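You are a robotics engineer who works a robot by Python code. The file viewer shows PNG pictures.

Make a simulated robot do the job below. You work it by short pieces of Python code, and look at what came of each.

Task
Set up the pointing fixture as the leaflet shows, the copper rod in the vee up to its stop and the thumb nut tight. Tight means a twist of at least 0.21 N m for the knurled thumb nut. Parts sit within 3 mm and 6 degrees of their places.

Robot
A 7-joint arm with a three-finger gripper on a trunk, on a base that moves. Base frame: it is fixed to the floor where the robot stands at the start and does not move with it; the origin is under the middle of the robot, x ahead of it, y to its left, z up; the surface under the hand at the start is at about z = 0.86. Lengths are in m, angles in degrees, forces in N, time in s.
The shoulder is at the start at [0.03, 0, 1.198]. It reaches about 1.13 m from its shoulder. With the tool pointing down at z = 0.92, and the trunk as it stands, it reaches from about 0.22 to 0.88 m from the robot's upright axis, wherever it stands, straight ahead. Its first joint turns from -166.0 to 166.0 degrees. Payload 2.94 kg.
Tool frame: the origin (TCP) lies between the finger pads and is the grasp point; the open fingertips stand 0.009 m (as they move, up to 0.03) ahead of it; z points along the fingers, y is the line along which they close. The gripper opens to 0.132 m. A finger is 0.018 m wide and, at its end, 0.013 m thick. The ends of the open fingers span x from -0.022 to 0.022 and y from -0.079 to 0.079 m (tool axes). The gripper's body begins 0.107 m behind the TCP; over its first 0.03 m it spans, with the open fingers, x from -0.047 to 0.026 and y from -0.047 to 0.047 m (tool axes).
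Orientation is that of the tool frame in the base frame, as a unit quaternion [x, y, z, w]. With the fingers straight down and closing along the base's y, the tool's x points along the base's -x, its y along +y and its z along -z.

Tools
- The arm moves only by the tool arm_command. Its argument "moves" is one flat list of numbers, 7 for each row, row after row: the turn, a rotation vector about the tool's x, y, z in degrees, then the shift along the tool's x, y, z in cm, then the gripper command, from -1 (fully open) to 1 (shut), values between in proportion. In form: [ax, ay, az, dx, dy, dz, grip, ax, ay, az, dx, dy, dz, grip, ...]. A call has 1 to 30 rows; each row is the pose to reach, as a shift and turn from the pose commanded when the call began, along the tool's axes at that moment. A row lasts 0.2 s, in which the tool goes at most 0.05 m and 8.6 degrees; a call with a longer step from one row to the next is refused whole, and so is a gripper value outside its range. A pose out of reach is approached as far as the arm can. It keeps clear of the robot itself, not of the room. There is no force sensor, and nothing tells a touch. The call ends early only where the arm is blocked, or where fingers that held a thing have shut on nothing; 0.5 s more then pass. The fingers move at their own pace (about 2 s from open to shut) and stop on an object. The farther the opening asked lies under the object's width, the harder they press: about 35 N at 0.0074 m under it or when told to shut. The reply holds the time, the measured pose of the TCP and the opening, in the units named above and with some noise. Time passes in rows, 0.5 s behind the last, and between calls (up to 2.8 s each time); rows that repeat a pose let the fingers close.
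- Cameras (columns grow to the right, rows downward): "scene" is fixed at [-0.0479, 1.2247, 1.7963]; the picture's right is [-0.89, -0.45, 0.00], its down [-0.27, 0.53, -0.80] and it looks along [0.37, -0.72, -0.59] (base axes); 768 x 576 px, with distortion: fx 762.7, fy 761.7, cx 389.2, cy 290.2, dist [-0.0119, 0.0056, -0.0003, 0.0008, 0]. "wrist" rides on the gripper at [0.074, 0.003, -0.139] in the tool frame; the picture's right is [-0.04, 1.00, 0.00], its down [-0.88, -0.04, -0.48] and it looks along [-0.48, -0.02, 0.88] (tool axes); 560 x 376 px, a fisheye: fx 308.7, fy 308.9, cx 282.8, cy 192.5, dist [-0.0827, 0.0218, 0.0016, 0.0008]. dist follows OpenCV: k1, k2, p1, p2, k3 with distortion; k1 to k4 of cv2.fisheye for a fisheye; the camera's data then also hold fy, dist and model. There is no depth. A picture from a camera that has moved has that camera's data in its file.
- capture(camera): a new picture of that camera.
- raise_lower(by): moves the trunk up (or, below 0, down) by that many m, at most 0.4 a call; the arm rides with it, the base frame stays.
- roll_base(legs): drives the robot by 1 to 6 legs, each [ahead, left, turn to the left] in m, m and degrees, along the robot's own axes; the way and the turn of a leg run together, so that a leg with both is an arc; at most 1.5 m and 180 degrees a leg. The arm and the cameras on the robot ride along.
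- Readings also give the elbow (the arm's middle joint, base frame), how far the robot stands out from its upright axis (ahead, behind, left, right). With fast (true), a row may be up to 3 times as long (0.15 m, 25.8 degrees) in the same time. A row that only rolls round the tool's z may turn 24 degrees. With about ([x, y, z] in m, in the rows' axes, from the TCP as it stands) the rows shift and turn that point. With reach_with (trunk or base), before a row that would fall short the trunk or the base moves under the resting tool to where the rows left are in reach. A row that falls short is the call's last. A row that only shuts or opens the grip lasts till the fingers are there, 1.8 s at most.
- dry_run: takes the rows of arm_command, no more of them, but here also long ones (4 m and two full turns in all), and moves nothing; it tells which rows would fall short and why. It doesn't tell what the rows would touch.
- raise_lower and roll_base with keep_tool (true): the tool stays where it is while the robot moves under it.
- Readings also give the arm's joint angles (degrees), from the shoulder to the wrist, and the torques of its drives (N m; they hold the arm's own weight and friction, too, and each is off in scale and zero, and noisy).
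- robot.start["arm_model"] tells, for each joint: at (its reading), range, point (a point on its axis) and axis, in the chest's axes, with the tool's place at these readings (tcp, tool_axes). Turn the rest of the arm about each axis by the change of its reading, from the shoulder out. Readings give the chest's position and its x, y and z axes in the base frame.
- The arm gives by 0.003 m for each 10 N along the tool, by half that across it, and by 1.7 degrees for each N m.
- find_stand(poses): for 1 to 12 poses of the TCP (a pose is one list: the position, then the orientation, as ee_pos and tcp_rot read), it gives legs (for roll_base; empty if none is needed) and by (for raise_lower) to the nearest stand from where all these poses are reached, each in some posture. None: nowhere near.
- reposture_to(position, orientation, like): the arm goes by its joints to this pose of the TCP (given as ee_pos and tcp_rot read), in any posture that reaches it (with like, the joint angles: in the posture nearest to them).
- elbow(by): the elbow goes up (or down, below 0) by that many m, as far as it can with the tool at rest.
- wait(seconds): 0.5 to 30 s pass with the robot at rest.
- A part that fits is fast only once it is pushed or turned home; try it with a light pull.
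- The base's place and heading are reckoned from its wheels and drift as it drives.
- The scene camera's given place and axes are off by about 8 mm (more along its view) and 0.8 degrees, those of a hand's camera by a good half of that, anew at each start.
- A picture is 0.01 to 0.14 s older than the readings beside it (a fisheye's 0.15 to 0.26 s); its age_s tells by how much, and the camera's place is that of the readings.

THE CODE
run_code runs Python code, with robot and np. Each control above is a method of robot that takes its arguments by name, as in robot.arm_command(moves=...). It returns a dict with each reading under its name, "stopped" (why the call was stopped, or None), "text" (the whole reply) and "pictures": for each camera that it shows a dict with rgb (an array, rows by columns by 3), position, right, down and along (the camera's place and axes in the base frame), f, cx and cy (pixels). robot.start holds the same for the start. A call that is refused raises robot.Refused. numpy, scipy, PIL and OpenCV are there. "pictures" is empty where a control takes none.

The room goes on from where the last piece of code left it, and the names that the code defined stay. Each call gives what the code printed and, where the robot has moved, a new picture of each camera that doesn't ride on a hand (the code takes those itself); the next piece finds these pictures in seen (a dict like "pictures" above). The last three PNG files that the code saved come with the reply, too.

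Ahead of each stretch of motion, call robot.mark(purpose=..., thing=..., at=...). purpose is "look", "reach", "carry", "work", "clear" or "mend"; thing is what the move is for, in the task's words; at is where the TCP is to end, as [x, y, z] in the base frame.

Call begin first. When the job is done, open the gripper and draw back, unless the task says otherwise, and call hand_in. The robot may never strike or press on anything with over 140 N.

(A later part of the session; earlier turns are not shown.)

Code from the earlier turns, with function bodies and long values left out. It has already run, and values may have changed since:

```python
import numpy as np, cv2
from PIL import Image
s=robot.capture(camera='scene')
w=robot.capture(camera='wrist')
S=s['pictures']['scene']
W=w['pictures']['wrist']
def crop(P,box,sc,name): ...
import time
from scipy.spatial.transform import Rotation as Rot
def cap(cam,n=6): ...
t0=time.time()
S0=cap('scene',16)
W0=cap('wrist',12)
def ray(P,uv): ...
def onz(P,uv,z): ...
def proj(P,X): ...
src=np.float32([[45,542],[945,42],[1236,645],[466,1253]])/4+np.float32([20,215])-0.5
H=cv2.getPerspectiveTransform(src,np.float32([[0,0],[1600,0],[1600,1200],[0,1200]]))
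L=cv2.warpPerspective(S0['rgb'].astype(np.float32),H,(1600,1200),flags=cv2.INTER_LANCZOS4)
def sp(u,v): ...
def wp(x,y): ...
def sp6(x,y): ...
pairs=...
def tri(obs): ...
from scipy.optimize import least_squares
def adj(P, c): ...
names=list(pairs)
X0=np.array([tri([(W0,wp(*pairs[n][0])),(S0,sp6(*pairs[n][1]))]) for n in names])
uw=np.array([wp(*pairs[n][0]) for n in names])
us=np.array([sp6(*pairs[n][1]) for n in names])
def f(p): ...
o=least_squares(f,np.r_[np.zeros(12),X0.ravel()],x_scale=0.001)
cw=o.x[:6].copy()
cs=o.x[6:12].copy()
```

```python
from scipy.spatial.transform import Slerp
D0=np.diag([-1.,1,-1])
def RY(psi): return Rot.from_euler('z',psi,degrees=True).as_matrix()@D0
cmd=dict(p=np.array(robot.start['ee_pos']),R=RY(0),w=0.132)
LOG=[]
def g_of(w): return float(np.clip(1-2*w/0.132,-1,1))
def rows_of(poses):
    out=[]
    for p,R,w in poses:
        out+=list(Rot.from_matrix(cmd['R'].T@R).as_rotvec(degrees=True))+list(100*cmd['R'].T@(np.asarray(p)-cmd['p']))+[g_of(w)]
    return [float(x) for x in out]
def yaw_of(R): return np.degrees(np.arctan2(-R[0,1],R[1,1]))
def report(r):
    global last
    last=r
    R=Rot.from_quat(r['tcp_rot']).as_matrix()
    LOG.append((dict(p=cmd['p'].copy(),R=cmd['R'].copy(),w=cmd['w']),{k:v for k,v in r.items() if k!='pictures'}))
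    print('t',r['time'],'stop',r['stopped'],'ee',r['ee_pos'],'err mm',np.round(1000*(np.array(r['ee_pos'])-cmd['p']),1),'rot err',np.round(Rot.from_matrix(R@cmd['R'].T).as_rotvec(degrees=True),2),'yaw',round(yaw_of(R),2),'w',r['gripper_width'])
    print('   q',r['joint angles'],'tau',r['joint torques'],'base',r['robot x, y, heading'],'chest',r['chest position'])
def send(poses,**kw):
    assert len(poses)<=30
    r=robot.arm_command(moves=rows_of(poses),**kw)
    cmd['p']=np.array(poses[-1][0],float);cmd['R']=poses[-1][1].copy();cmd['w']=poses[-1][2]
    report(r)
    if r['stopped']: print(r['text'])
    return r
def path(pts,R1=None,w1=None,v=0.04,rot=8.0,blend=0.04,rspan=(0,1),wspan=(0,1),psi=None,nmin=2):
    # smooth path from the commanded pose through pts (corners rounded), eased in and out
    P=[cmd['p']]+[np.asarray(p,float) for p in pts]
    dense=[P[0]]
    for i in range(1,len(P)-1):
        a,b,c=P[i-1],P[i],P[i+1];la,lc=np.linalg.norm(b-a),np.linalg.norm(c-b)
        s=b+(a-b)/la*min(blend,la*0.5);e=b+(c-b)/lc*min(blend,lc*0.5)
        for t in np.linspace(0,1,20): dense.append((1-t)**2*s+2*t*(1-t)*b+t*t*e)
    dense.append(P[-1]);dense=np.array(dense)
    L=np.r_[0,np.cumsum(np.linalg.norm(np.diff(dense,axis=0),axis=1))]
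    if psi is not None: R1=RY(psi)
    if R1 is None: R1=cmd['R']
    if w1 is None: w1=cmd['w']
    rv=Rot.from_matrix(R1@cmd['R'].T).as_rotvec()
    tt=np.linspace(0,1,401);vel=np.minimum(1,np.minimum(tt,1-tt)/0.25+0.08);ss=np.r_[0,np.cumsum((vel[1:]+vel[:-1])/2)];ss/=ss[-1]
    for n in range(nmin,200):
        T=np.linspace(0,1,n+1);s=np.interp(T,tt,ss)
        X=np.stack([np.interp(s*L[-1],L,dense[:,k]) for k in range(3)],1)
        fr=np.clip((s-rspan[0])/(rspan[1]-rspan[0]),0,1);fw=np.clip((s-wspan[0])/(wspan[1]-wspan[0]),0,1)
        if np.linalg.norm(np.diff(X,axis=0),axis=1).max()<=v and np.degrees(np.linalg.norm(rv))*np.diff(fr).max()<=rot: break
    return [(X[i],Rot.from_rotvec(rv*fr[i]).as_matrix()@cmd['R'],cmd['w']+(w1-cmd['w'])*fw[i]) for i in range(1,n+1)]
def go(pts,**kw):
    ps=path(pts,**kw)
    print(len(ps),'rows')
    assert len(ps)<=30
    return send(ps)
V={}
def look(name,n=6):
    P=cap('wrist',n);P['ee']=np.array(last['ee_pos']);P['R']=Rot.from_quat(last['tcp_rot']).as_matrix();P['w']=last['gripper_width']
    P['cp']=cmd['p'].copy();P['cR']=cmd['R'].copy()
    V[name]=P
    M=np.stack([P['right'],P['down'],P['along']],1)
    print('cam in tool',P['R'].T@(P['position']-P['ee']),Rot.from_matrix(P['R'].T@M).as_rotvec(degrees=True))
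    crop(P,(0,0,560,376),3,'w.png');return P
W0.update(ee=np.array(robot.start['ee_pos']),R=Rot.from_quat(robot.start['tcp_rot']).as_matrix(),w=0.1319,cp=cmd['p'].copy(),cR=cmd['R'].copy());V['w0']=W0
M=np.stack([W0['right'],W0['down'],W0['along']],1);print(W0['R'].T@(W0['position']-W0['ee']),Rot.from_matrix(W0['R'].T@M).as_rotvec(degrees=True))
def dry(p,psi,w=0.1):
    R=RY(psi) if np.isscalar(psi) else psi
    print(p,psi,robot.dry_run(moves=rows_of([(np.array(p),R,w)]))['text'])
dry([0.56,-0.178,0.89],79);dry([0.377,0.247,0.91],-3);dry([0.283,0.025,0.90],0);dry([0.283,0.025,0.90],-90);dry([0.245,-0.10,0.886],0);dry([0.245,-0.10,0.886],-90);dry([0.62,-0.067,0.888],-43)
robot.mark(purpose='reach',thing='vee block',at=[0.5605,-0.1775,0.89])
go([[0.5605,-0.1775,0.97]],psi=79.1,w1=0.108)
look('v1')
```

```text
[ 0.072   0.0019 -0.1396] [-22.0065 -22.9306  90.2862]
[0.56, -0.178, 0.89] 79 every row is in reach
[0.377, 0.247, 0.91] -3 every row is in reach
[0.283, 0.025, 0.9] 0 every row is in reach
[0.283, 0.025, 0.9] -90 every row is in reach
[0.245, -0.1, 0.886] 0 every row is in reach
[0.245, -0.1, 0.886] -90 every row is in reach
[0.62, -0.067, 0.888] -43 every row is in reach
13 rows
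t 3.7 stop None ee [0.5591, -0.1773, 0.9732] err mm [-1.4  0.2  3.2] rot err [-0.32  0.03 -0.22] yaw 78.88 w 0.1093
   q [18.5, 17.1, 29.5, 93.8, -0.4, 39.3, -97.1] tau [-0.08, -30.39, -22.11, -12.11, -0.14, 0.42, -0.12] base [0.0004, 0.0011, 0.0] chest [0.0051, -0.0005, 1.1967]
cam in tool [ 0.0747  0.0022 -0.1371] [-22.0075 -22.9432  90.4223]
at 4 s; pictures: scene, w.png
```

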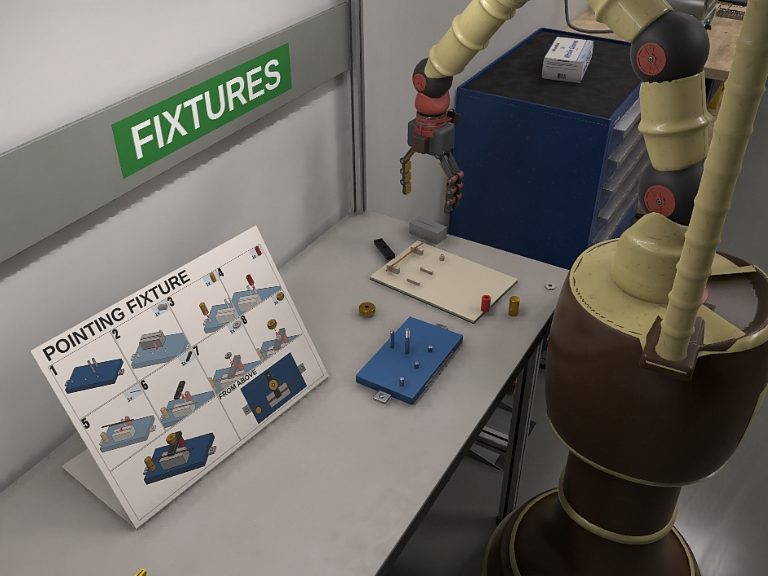

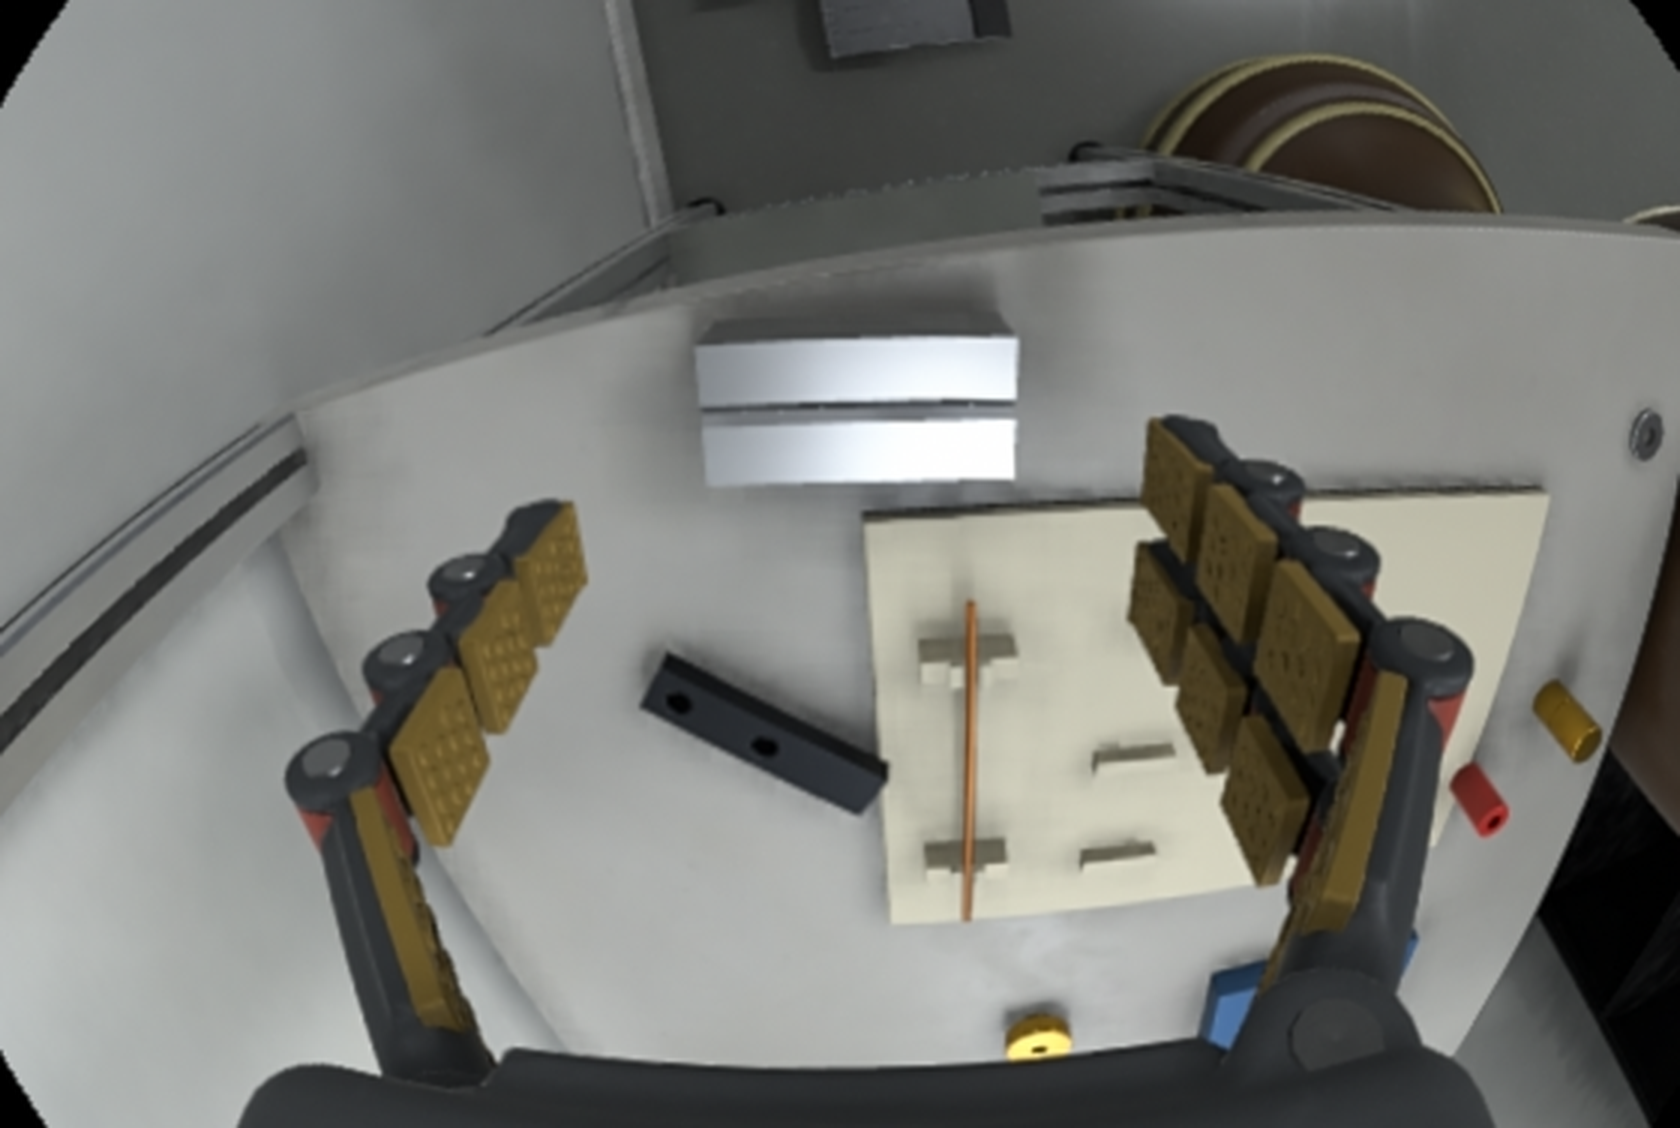

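```python
def p3(x,y): return (x/3-0.5,y/3-0.5)
OBS={'w0':{n:wp(*pairs[n][0]) for n in pairs},'S':{n:sp6(*pairs[n][1]) for n in pairs}}
OBS['v1']={n:p3(*u) for n,u in dict(v4=(696,346),v1=(1018,337),v2=(1014,478),v3=(707,486),matA=(864,521),matB=(892,923),rodA=(971,602),rodB=(967,920),sh1=(765,746),sh2=(679,703),nut=(1039,1049),washer=(1647,435),red=(1494,821),brass=(1584,743),matC=(1548,493)).items()}
OBS['S'].update(washer=sp6(1261,513),red=sp6(878,584),brass=sp6(1049,594),matC=sp6(1068,481))
V['S']=S0
def ba(OBS,sig=0.35,verbose=True):
    global cw,cs,PT
    names=sorted({n for v in OBS for n in OBS[v] if sum(n in OBS[k] for k in OBS)>1})
    X0=np.array([tri([(adj(V[v],cs if v=='S' else cw),OBS[v][n]) for v in OBS if n in OBS[v]]) for n in names])
    idx={v:[i for i,n in enumerate(names) if n in OBS[v]] for v in OBS};U={v:np.array([OBS[v][names[i]] for i in idx[v]]) for v in OBS}
    def f(p):
        X=p[12:].reshape(-1,3)
        r=[(proj(adj(V[v],p[6:12] if v=='S' else p[:6]),X[idx[v]])-U[v]).ravel()/sig for v in OBS]
        return np.concatenate(r+[p[:3]/0.003,p[3:6]/0.005,p[6:9]/0.006,p[9:12]/0.009])
    o=least_squares(f,np.r_[cw,cs,X0.ravel()],x_scale=0.001,loss='soft_l1',f_scale=2)
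    cw=o.x[:6].copy();cs=o.x[6:12].copy();PT=dict(zip(names,o.x[12:].reshape(-1,3)))
    sd=np.sqrt(np.diag(np.linalg.inv(o.jac.T@o.jac)))
    print('cost',o.cost,len(o.fun)-len(o.x),'cw',cw,sd[:6],'cs',cs)
    if verbose:
        for i,n in enumerate(names):print(n,PT[n],sd[12+3*i:15+3*i])
ba(OBS)
CT=np.array([0.074,0.003,-0.139]);RCT=Rot.from_rotvec([-22.007,-22.937,90.35],degrees=True).as_matrix()
def tool(P):
    M=np.stack([P['right'],P['down'],P['along']],1);U,_,Vt=np.linalg.svd(M);M=U@Vt
    R=M@RCT.T;return P['position']-R@CT,R
for k in('w0','v1'):
    p,R=tool(V[k]);print(p,p-V[k]['cp'],Rot.from_matrix(R@V[k]['cR'].T).as_rotvec(degrees=True))
def toolcam(P=None):
    Q=dict(P or W0);Q['position']=CT.copy();Q['right'],Q['down'],Q['along']=RCT.T;return adj(Q,cw)
def onplane(P,uv,ax,val):
    d=ray(P,uv);t=(val-P['position'][ax])/d[:,ax];return np.squeeze(P['position']+d*t[:,None])
T=toolcam()
print('w0 tips',onplane(T,[p3(502,138+390),p3(522,216+390)],1,-0.066),onplane(T,[p3(1222,50+390),p3(1212,135+390),p3(1205,176+390),p3(1193,250+390)],1,0.066))
print('v1 tips',onplane(T,[p3(573,503),p3(588,580)],1,-0.0546),onplane(T,[p3(1149,420),p3(1142,500),p3(1136,543),p3(1129,617)],1,0.0546))
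```

```text
cost 15.875943117450738 47 cw [-0.0018 -0.0014 -0.0006 -0.0021 -0.0017 -0.0051] [0.0012 0.0017 0.0026 0.0028 0.0032 0.0033] cs [-0.0019 -0.0015  0.0014  0.012   0.0058  0.0004]
ball [ 0.4846 -0.0912  0.8756] [0.0008 0.0007 0.0035]
brass [0.2815 0.014  0.8928] [0.0013 0.0014 0.0032]
heel [0.4426 0.2392 0.9109] [0.0016 0.0017 0.0032]
matA [ 0.5673 -0.1399  0.8638] [0.0006 0.0006 0.0036]
matB [0.5964 0.0385 0.8625] [0.0009 0.0011 0.0035]
matC [ 0.3087 -0.0962  0.8618] [0.0012 0.0011 0.0033]
nut [0.5452 0.1468 0.8729] [0.0013 0.0014 0.0034]
pFm [0.4539 0.1372 0.8733] [0.0013 0.0013 0.0033]
pFp [0.4653 0.3376 0.8728] [0.002  0.002  0.0033]
pNm [0.3381 0.1451 0.8724] [0.0015 0.0015 0.0032]
pNp [0.3501 0.345  0.8735] [0.0021 0.0021 0.0033]
pin1 [0.375  0.2156 0.8834] [0.0016 0.0016 0.0032]
pin2 [0.3781 0.2681 0.8837] [0.0018 0.0018 0.0032]
pinS [0.3811 0.3233 0.8891] [0.002  0.002  0.0032]
red [0.3327 0.0375 0.8955] [0.0012 0.0014 0.0032]
rodA [ 0.5416 -0.1149  0.8791] [0.0006 0.0006 0.0035]
rodB [0.5643 0.0232 0.8801] [0.0009 0.001  0.0034]
sh1 [ 0.6173 -0.0708  0.8704] [0.0007 0.0008 0.0035]
sh2 [ 0.6408 -0.0923  0.8678] [0.0007 0.0008 0.0036]
stud [0.4107 0.2406 0.9301] [0.0016 0.0017 0.0032]
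v1 [ 0.5161 -0.1914  0.8867] [0.0007 0.0004 0.0035]
v2 [ 0.5237 -0.1539  0.8869] [0.0007 0.0005 0.0035]
v3 [ 0.6032 -0.1695  0.8854] [0.0006 0.0006 0.0037]
v4 [ 0.5952 -0.2072  0.8858] [0.0006 0.0005 0.0038]
washer [ 0.2422 -0.1103  0.8601] [0.0014 0.0013 0.0033]
[ 0.5187 -0.1743  1.156 ] [ 0.002  -0.001   0.0006] [-0.0121  0.115   0.0624]
[ 0.5598 -0.1782  0.9713] [-0.0007 -0.0007  0.0013] [-0.3203  0.0447 -0.2933]
w0 tips [[ 0.0096 -0.066   0.0062]
 [-0.0078 -0.066   0.0074]] [[ 0.0211  0.066   0.009 ]
 [ 0.0041  0.066   0.0087]
 [-0.0049  0.066   0.0093]
 [-0.0216  0.066   0.0092]]
v1 tips [[ 0.0093 -0.0546  0.0164]
 [-0.0077 -0.0546  0.017 ]] [[ 0.0212  0.0546  0.0191]
 [ 0.0048  0.0546  0.0191]
 [-0.005   0.0546  0.0201]
 [-0.0215  0.0546  0.0189]]
at 4 s; pictures: none, as the robot has not moved
```

```python
def look(name,n=6):
    P=cap('wrist',n);P['ee']=np.array(last['ee_pos']);P['R']=Rot.from_quat(last['tcp_rot']).as_matrix();P['w']=last['gripper_width']
    P['cp']=cmd['p'].copy();P['cR']=cmd['R'].copy()
    V[name]=P
    p,R=tool(P);print(name,'tcp(cam)',p,'err mm',np.round(1000*(p-P['cp']),1),'rot',np.round(Rot.from_matrix(R@P['cR'].T).as_rotvec(degrees=True),2))
    crop(P,(0,0,560,376),3,'w.png');return P
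robot.mark(purpose='reach',thing='vee block',at=[0.56,-0.18,0.896])
go([[0.560,-0.180,0.896]],psi=79.0,w1=0.098,v=0.025)
look('v2')
```

```text
4 rows
t 5.0 stop None ee [0.5638, -0.1825, 0.9076] err mm [ 3.8 -2.5 11.6] rot err [-0.44 -1.99 -0.03] yaw 78.97 w 0.0994
   q [19.1, 22.1, 32.7, 92.0, 0.7, 31.1, -98.7] tau [0.3, -20.25, -11.26, -3.71, -0.35, 2.24, -0.12] base [0.0004, 0.0011, 0.0] chest [0.0047, -0.0001, 1.1977]
v2 tcp(cam) [ 0.5649 -0.1823  0.9075] err mm [ 4.9 -2.3 11.5] rot [-0.47 -1.98  0.  ]
at 5 s; pictures: scene, w.png
```

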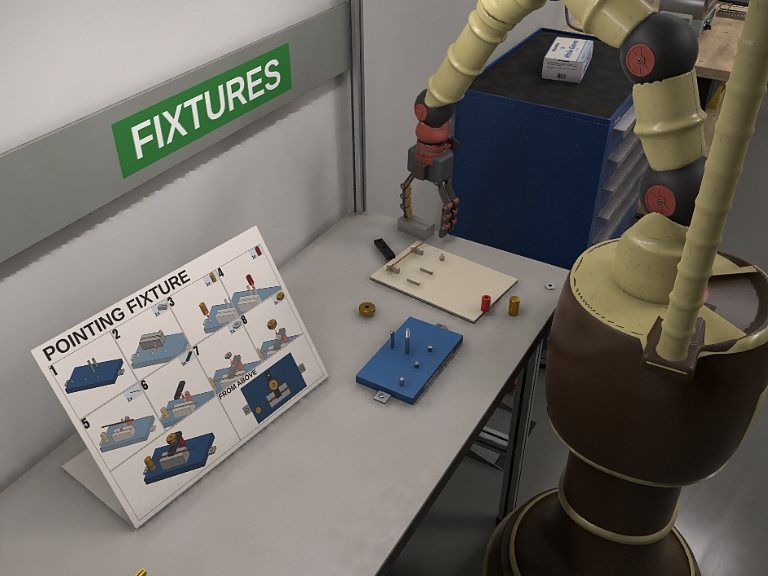

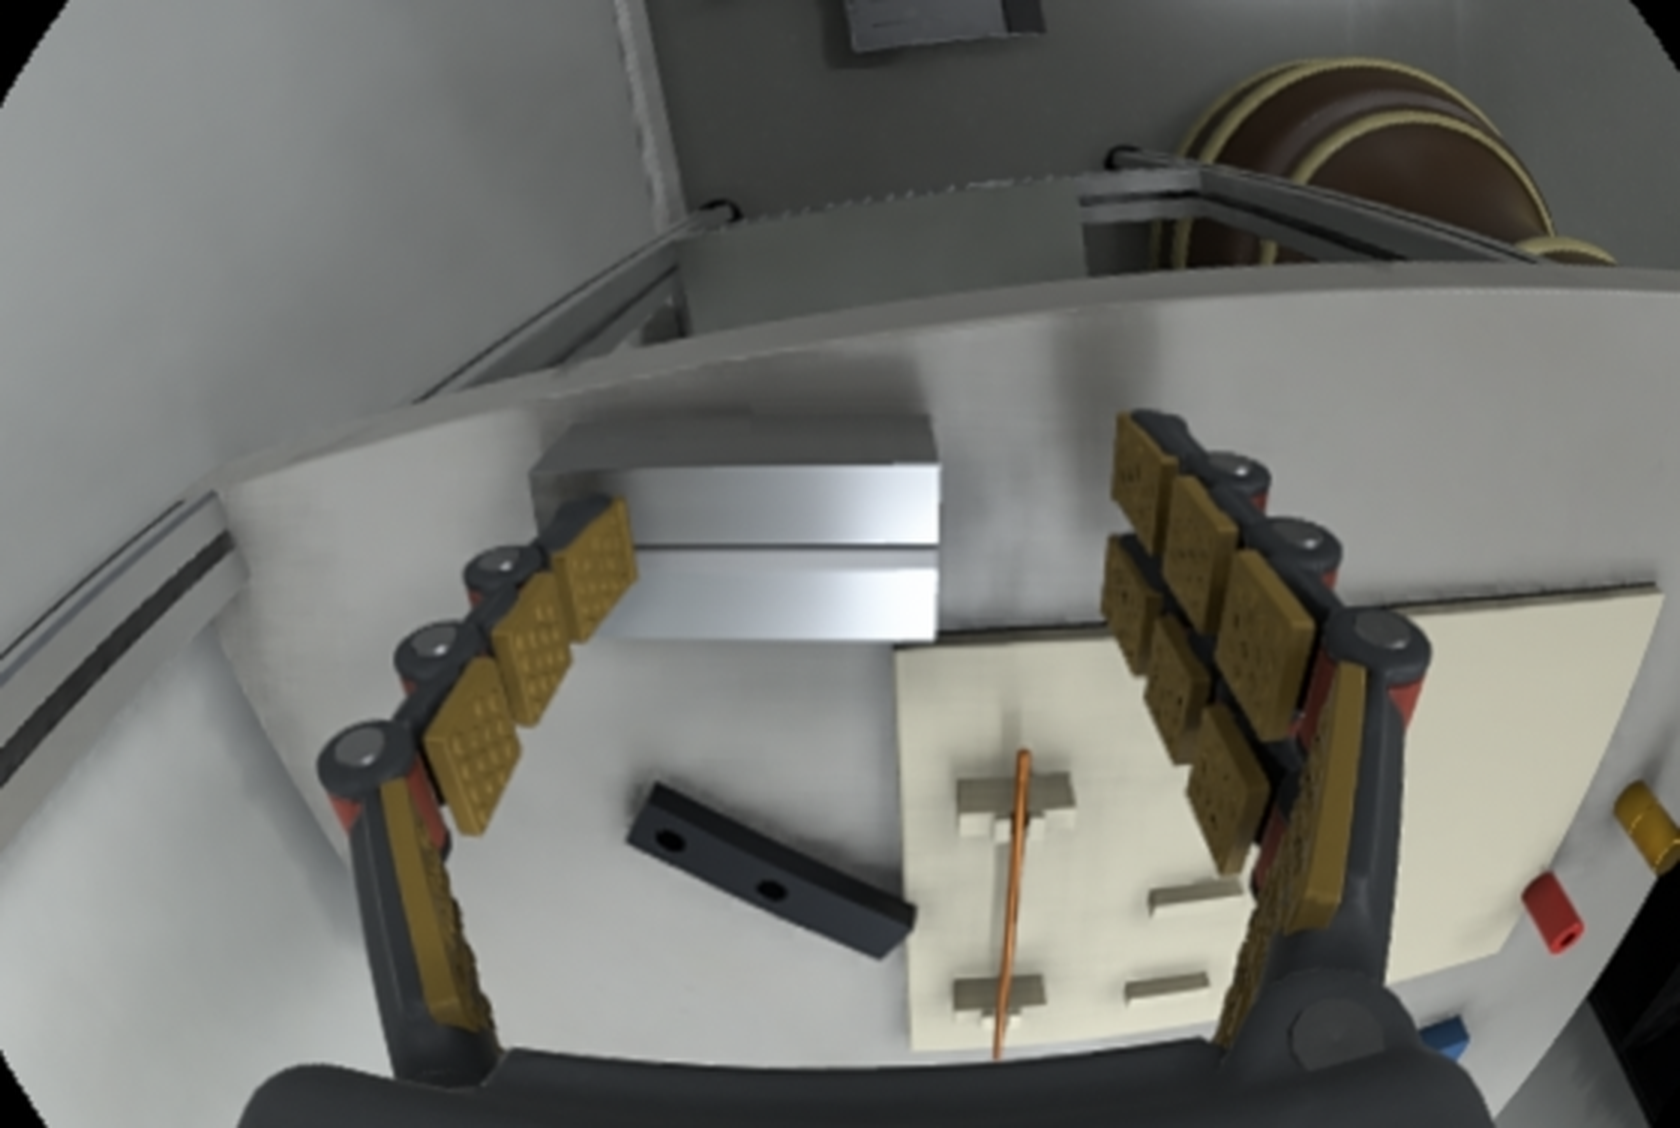

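```python
OBS['v2']={n:p3(*u) for n,u in dict(matA=(895,653),matB=(912,1050),matC=(1663,594),rodA=(1024,753),sh1=(772,890),sh2=(670,840),red=(1568,939)).items()}
ba(OBS)
Q=adj(V['v2'],cw)
c=onz(Q,[p3(531,470),p3(940,464),p3(936,639)],PT['v1'][2]);print(c,np.linalg.norm(c[0]-c[1]),np.linalg.norm(c[2]-c[1]),np.degrees(np.arctan2(*(c[0]-c[1])[1::-1])),(c[0]+c[2])/2)
S1=cap('scene',4)
a=crop(S0,(360,170,490,270),6,'a.png');b=crop(S1,(360,170,490,270),6,'a.png')
Image.fromarray(np.hstack([a,b])).save('a.png')
print(last['text'])
```

```text
cost 37.70961046159624 61 cw [-0.0015 -0.0001 -0.0055 -0.0063 -0.0037 -0.0046] [0.001  0.0017 0.0027 0.0023 0.0028 0.0032] cs [ 0.001  -0.0001  0.0024  0.0166  0.0039  0.0066]
ball [ 0.4851 -0.0919  0.8817] [0.0007 0.0006 0.0034]
brass [0.2819 0.0142 0.8979] [0.0011 0.0014 0.0034]
heel [0.4436 0.2378 0.9161] [0.0015 0.0014 0.0033]
matA [ 0.5677 -0.1404  0.8715] [0.0005 0.0006 0.0034]
matB [0.5969 0.0372 0.8693] [0.0009 0.0009 0.0033]
matC [ 0.3099 -0.0961  0.8661] [0.001  0.0011 0.0034]
nut [0.5458 0.1455 0.8795] [0.0012 0.0011 0.0033]
pFm [0.4549 0.136  0.8788] [0.0012 0.0011 0.0033]
pFp [0.4666 0.3359 0.8781] [0.0019 0.0016 0.0034]
pNm [0.3393 0.1443 0.8771] [0.0013 0.0012 0.0033]
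pNp [0.3517 0.3437 0.878 ] [0.002  0.0017 0.0034]
pin1 [0.3762 0.2145 0.8883] [0.0015 0.0013 0.0033]
pin2 [0.3794 0.2668 0.8885] [0.0017 0.0015 0.0034]
pinS [0.3824 0.322  0.8938] [0.0019 0.0016 0.0034]
red [0.3337 0.037  0.8998] [0.0011 0.0014 0.0033]
rodA [ 0.542  -0.1157  0.886 ] [0.0006 0.0005 0.0033]
rodB [0.5647 0.0221 0.8867] [0.0008 0.0008 0.0033]
sh1 [ 0.6172 -0.0719  0.8775] [0.0006 0.0007 0.0033]
sh2 [ 0.6407 -0.0933  0.875 ] [0.0006 0.0007 0.0033]
stud [0.4116 0.2393 0.935 ] [0.0015 0.0014 0.0033]
v1 [ 0.5164 -0.1919  0.893 ] [0.0005 0.0004 0.0034]
v2 [ 0.524  -0.1545  0.8932] [0.0005 0.0005 0.0034]
v3 [ 0.603  -0.1703  0.8923] [0.0006 0.0005 0.0034]
v4 [ 0.595  -0.2079  0.8928] [0.0006 0.0005 0.0035]
washer [ 0.2428 -0.1101  0.8649] [0.0011 0.0013 0.0034]
[[ 0.6258 -0.2095  0.893 ]
 [ 0.5483 -0.1927  0.893 ]
 [ 0.5562 -0.1555  0.893 ]] 0.07934041092302681 0.03798583644843729 -12.275732822708102 [ 0.591  -0.1825  0.893 ]
time: 5.0
ee_pos: [0.5638, -0.1825, 0.9076]
tcp_rot: [-0.636, 0.772, -0.014, 0.011]
gripper_width: 0.0994
joint angles: [19.1, 22.1, 32.7, 92.0, 0.7, 31.1, -98.7]
joint torques: [0.3, -20.25, -11.26, -3.71, -0.35, 2.24, -0.12]
elbow: [0.307, -0.0943, 1.5012]
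joints allow a turn about the tool's z of: [270.0, -70.0]
trunk travel left (down, up): [-0.262, 0.278]
robot x, y, heading: [0.0004, 0.0011, 0.0]
stands out: [0.635, 0.27, 0.274, 0.276]
chest position: [0.0047, -0.0001, 1.1977]
chest axes: [[1.0, 0.0001, -0.0033], [-0.0001, 1.0, -0.0002], [0.0033, 0.0002, 1.0]]
at 5 s; pictures: a.png
```

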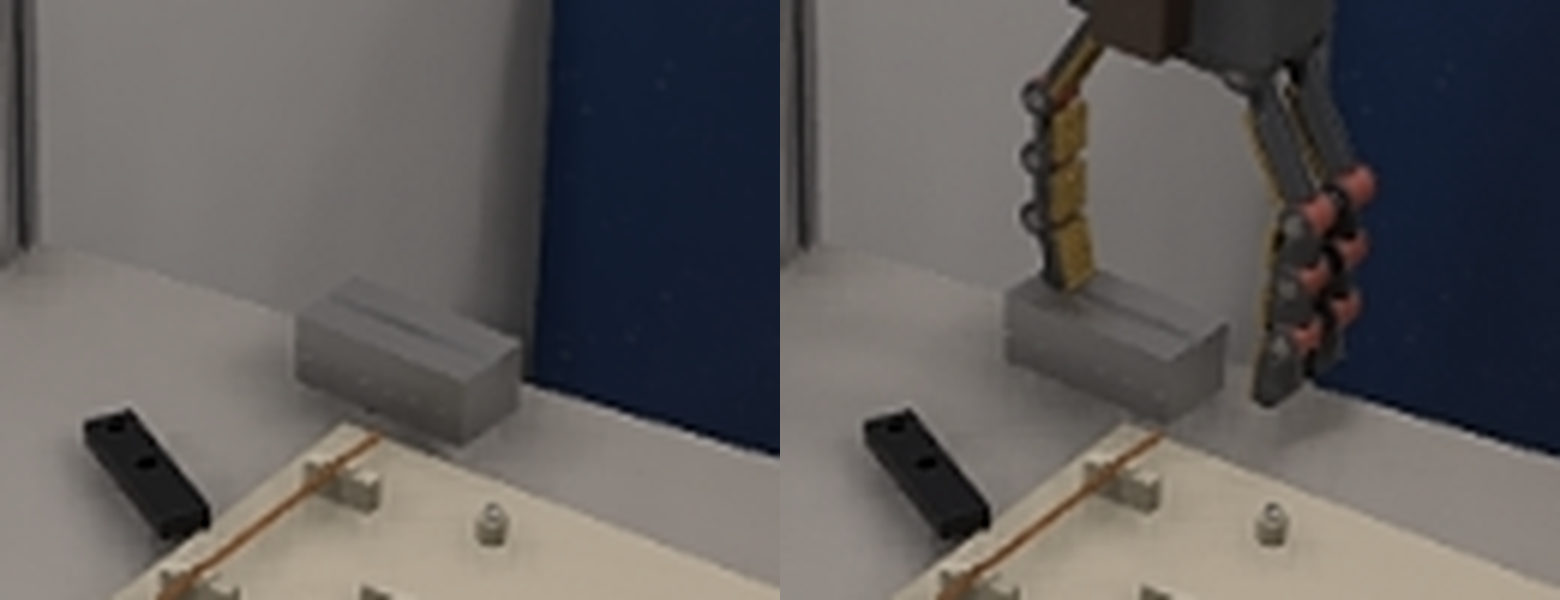

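```python
robot.mark(purpose='mend',thing='vee block',at=[0.5912,-0.182,0.918])
go([[0.561,-0.180,0.928],[0.5912,-0.182,0.928],[0.5912,-0.182,0.918]],psi=78.0,w1=0.102,v=0.02,blend=0.01)
look('v3')
```

```text
5 rows
t 6.4 stop None ee [0.5888, -0.1833, 0.9218] err mm [-2.4 -1.3  3.8] rot err [-0.07  0.09  0.14] yaw 78.14 w 0.1016
   q [18.1, 24.5, 30.2, 88.0, 0.1, 37.0, -96.5] tau [-1.05, -32.27, -22.09, -11.27, -0.05, 0.32, -0.17] base [0.0004, 0.0011, 0.0] chest [0.0056, -0.0002, 1.1973]
v3 tcp(cam) [ 0.5901 -0.1815  0.9215] err mm [-1.1  0.5  3.5] rot [0.02 0.01 0.16]
at 6 s; pictures: scene, w.png
```

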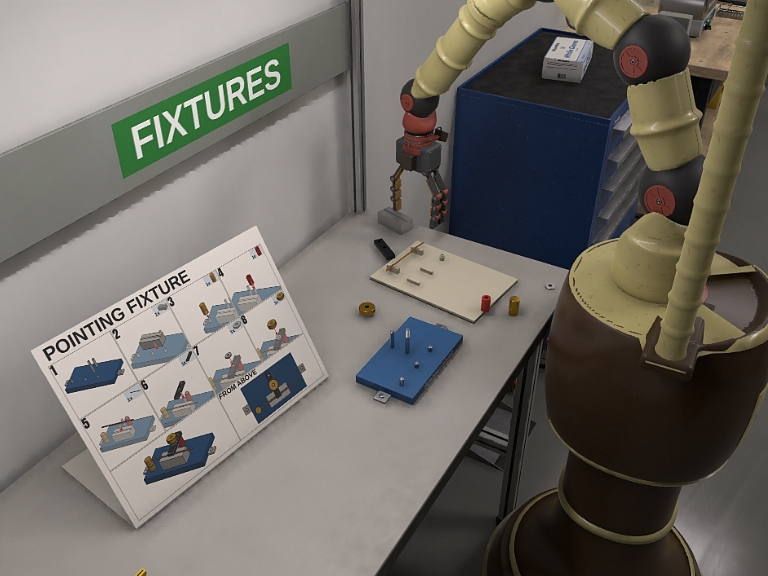

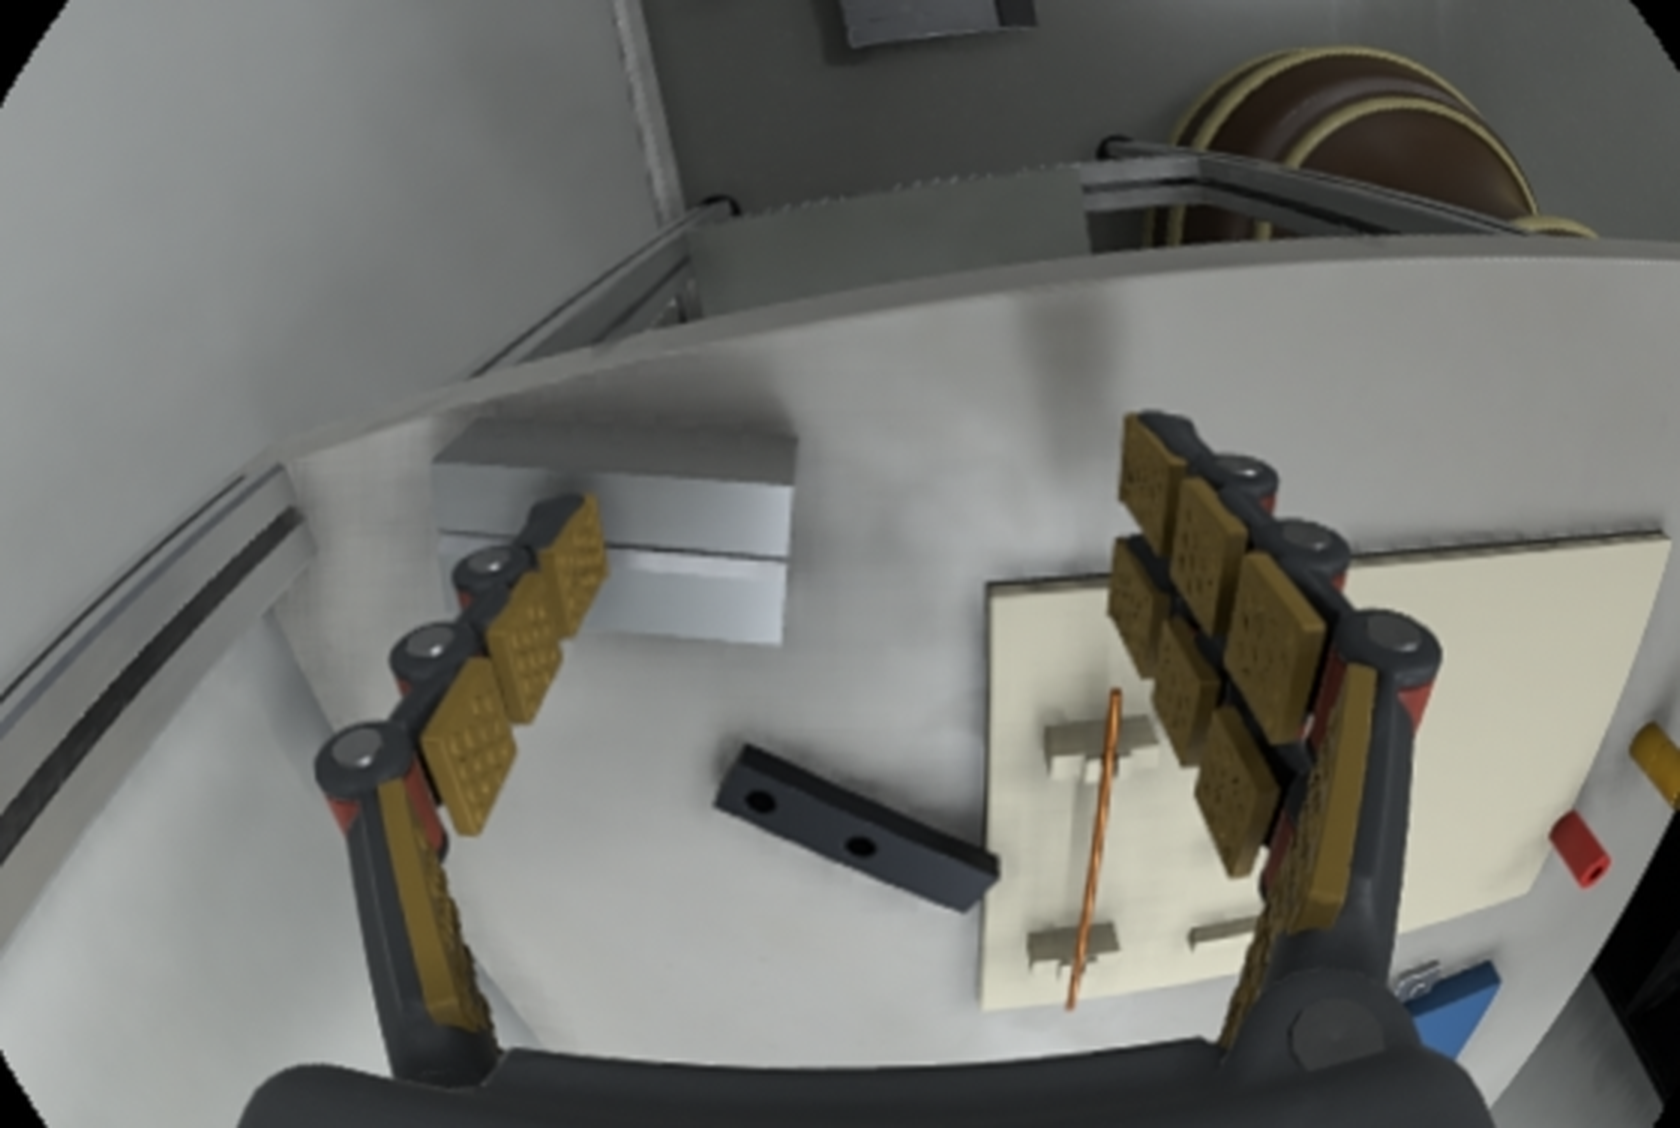

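```python
P=look('v3b')
print(np.abs(P['rgb']-V['v3']['rgb']).mean(), robot.capture(camera='wrist')['text'])
cw_keep=cw.copy()
cw=np.array([-0.0018,-0.0014,-0.0006,-0.0021,-0.0017,-0.0051])
Q=adj(V['v3'],cw)
c=onz(Q,[p3(434,462),p3(794,487),p3(781,644)],0.8868);print(c,np.linalg.norm(c[0]-c[1]),np.linalg.norm(c[2]-c[1]),np.degrees(np.arctan2(*(c[0]-c[1])[1::-1])),(c[0]+c[2])/2)
print(onz(Q,[p3(285,462),p3(800,335),p3(1300,262),p3(540,1040)],0.857))
S1=cap('scene',4)
a=crop(S0,(340,160,490,270),5,'a.png');b=crop(S1,(340,160,490,270),5,'a.png')
Image.fromarray(np.hstack([a,b])).save('a.png')
```

```text
v3b tcp(cam) [ 0.5901 -0.1815  0.9215] err mm [-1.1  0.5  3.5] rot [0.02 0.01 0.16]
2.4808658392434992 taken
[[ 0.6783 -0.2137  0.8868]
 [ 0.6028 -0.1869  0.8868]
 [ 0.6159 -0.1511  0.8868]] 0.08009453206244802 0.038066274802894935 -19.58718655084785 [ 0.6471 -0.1824  0.8868]
[[ 0.7446 -0.2216  0.857 ]
 [ 0.5967 -0.2109  0.857 ]
 [ 0.4744 -0.2059  0.857 ]
 [ 0.7883  0.0422  0.857 ]]
at 6 s; pictures: w.png, a.png
```

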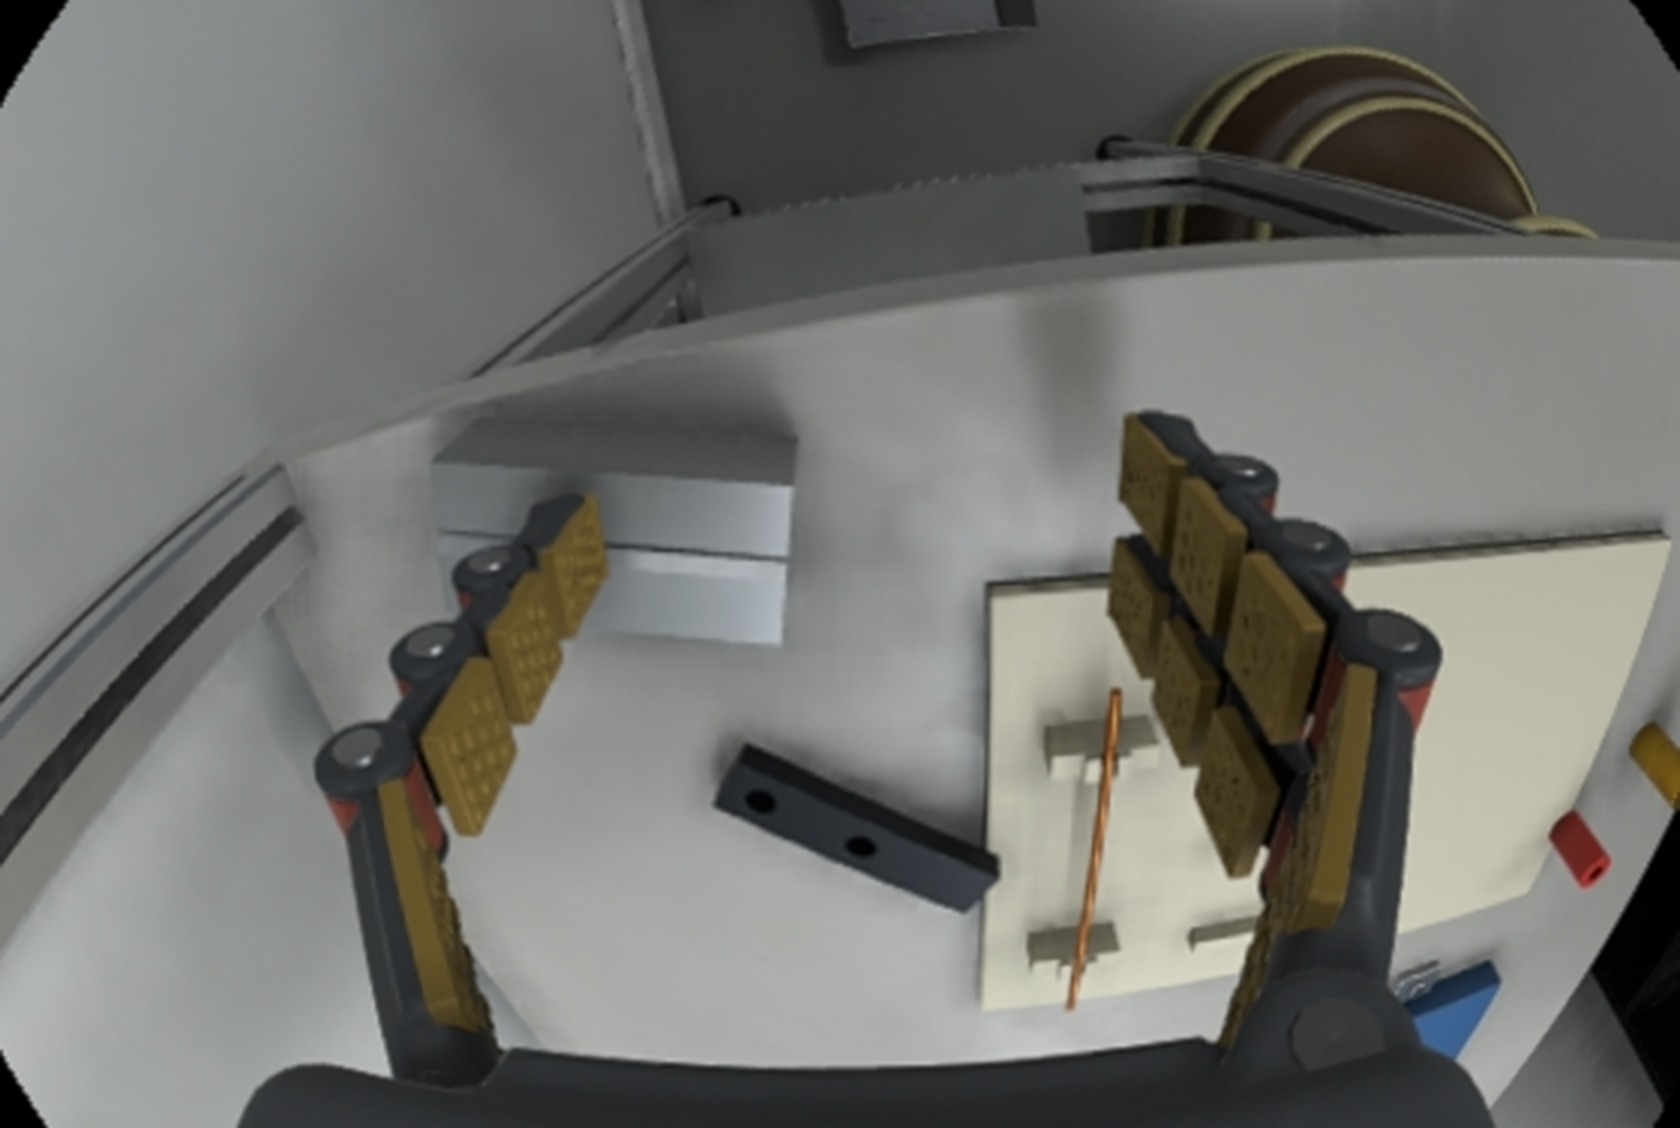

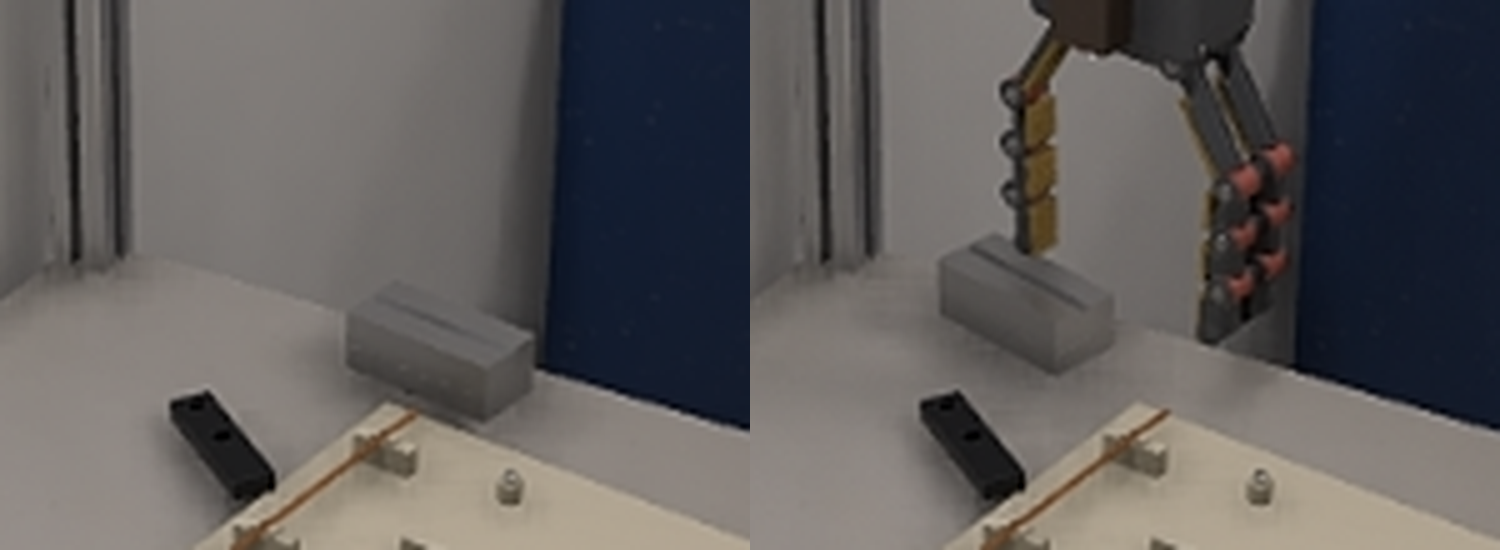

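```python
robot.mark(purpose='mend',thing='vee block',at=[0.6478,-0.1826,0.918])
go([[0.6478,-0.1826,0.918]],psi=70.4,v=0.02)
P=look('v4')
```

```text
4 rows
t 7.6 stop None ee [0.6464, -0.1821, 0.921] err mm [-1.4  0.5  3. ] rot err [-0.09 -0.07  0.22] yaw 70.62 w 0.1016
   q [16.5, 31.3, 27.0, 79.4, 0.0, 41.8, -87.1] tau [-0.41, -35.05, -23.9, -11.86, -0.1, 0.37, -0.11] base [0.0004, 0.0011, 0.0] chest [0.0058, -0.001, 1.1967]
v4 tcp(cam) [ 0.6486 -0.1821  0.9205] err mm [0.8 0.5 2.5] rot [-0.15 -0.11  0.18]
at 8 s; pictures: scene, w.png
```

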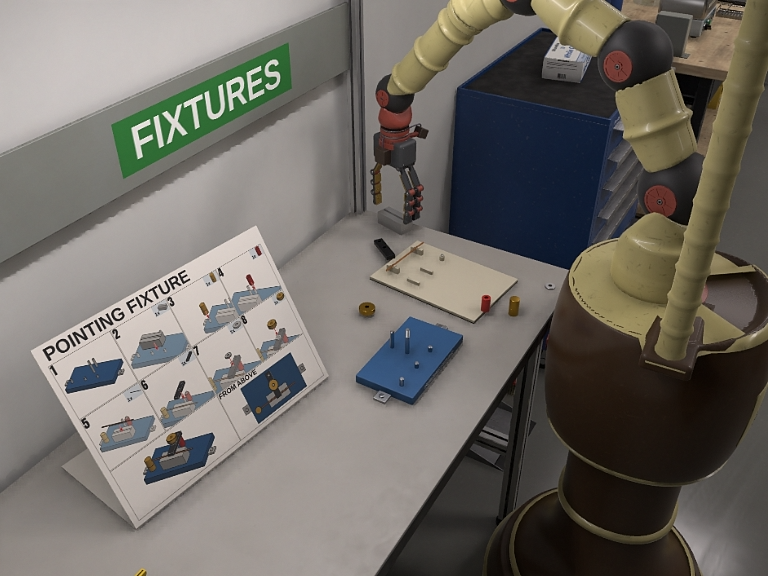

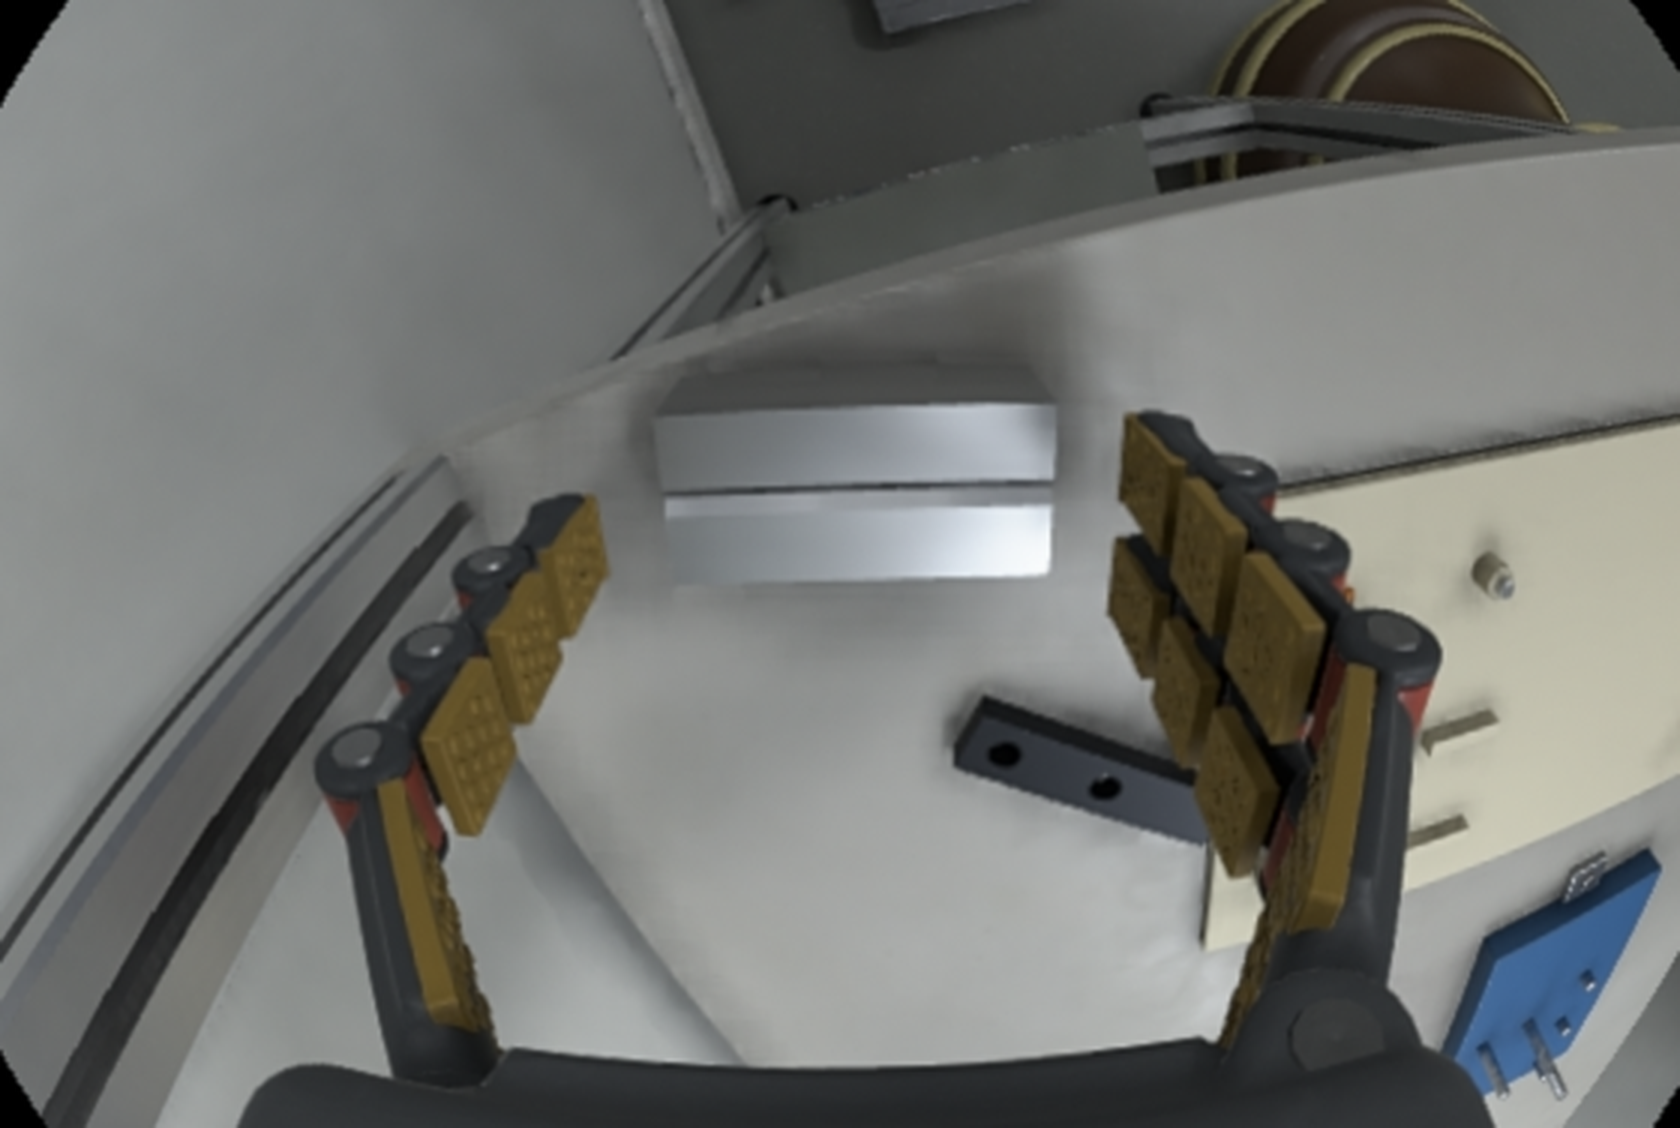

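```python
Q=adj(V['v4'],cw)
c=onz(Q,[p3(656,417),p3(1056,402),p3(1050,574)],0.8868);print(c,np.degrees(np.arctan2(*(c[0]-c[1])[1::-1])),(c[0]+c[2])/2)
def hold(w,n=1): return [(cmd['p'].copy(),cmd['R'].copy(),w)]*n
def then(ps,w,n=1): return ps+[(ps[-1][0],ps[-1][1],w)]*n
robot.mark(purpose='reach',thing='vee block',at=[0.6474,-0.1826,0.896])
send(then(path([[0.6474,-0.1828,0.894]],v=0.012),0.068))
P=look('v5')
```

```text
[[ 0.6801 -0.2141  0.8868]
 [ 0.6048 -0.1879  0.8868]
 [ 0.6171 -0.1511  0.8868]] -19.191536148558267 [ 0.6486 -0.1826  0.8868]
t 9.7 stop None ee [0.6449, -0.1834, 0.8954] err mm [-2.5 -0.6  1.4] rot err [-0.07  0.09  0.22] yaw 70.62 w 0.0801
   q [16.6, 33.3, 27.8, 78.7, 0.0, 40.0, -87.2] tau [-0.97, -36.86, -23.34, -11.13, -0.36, -0.06, -0.15] base [0.0004, 0.0011, 0.0] chest [0.0059, -0.0011, 1.1967]
v5 tcp(cam) [ 0.6464 -0.183   0.8958] err mm [-1.  -0.2  1.8] rot [-0.26  0.08  0.09]
at 10 s; pictures: scene, w.png
```

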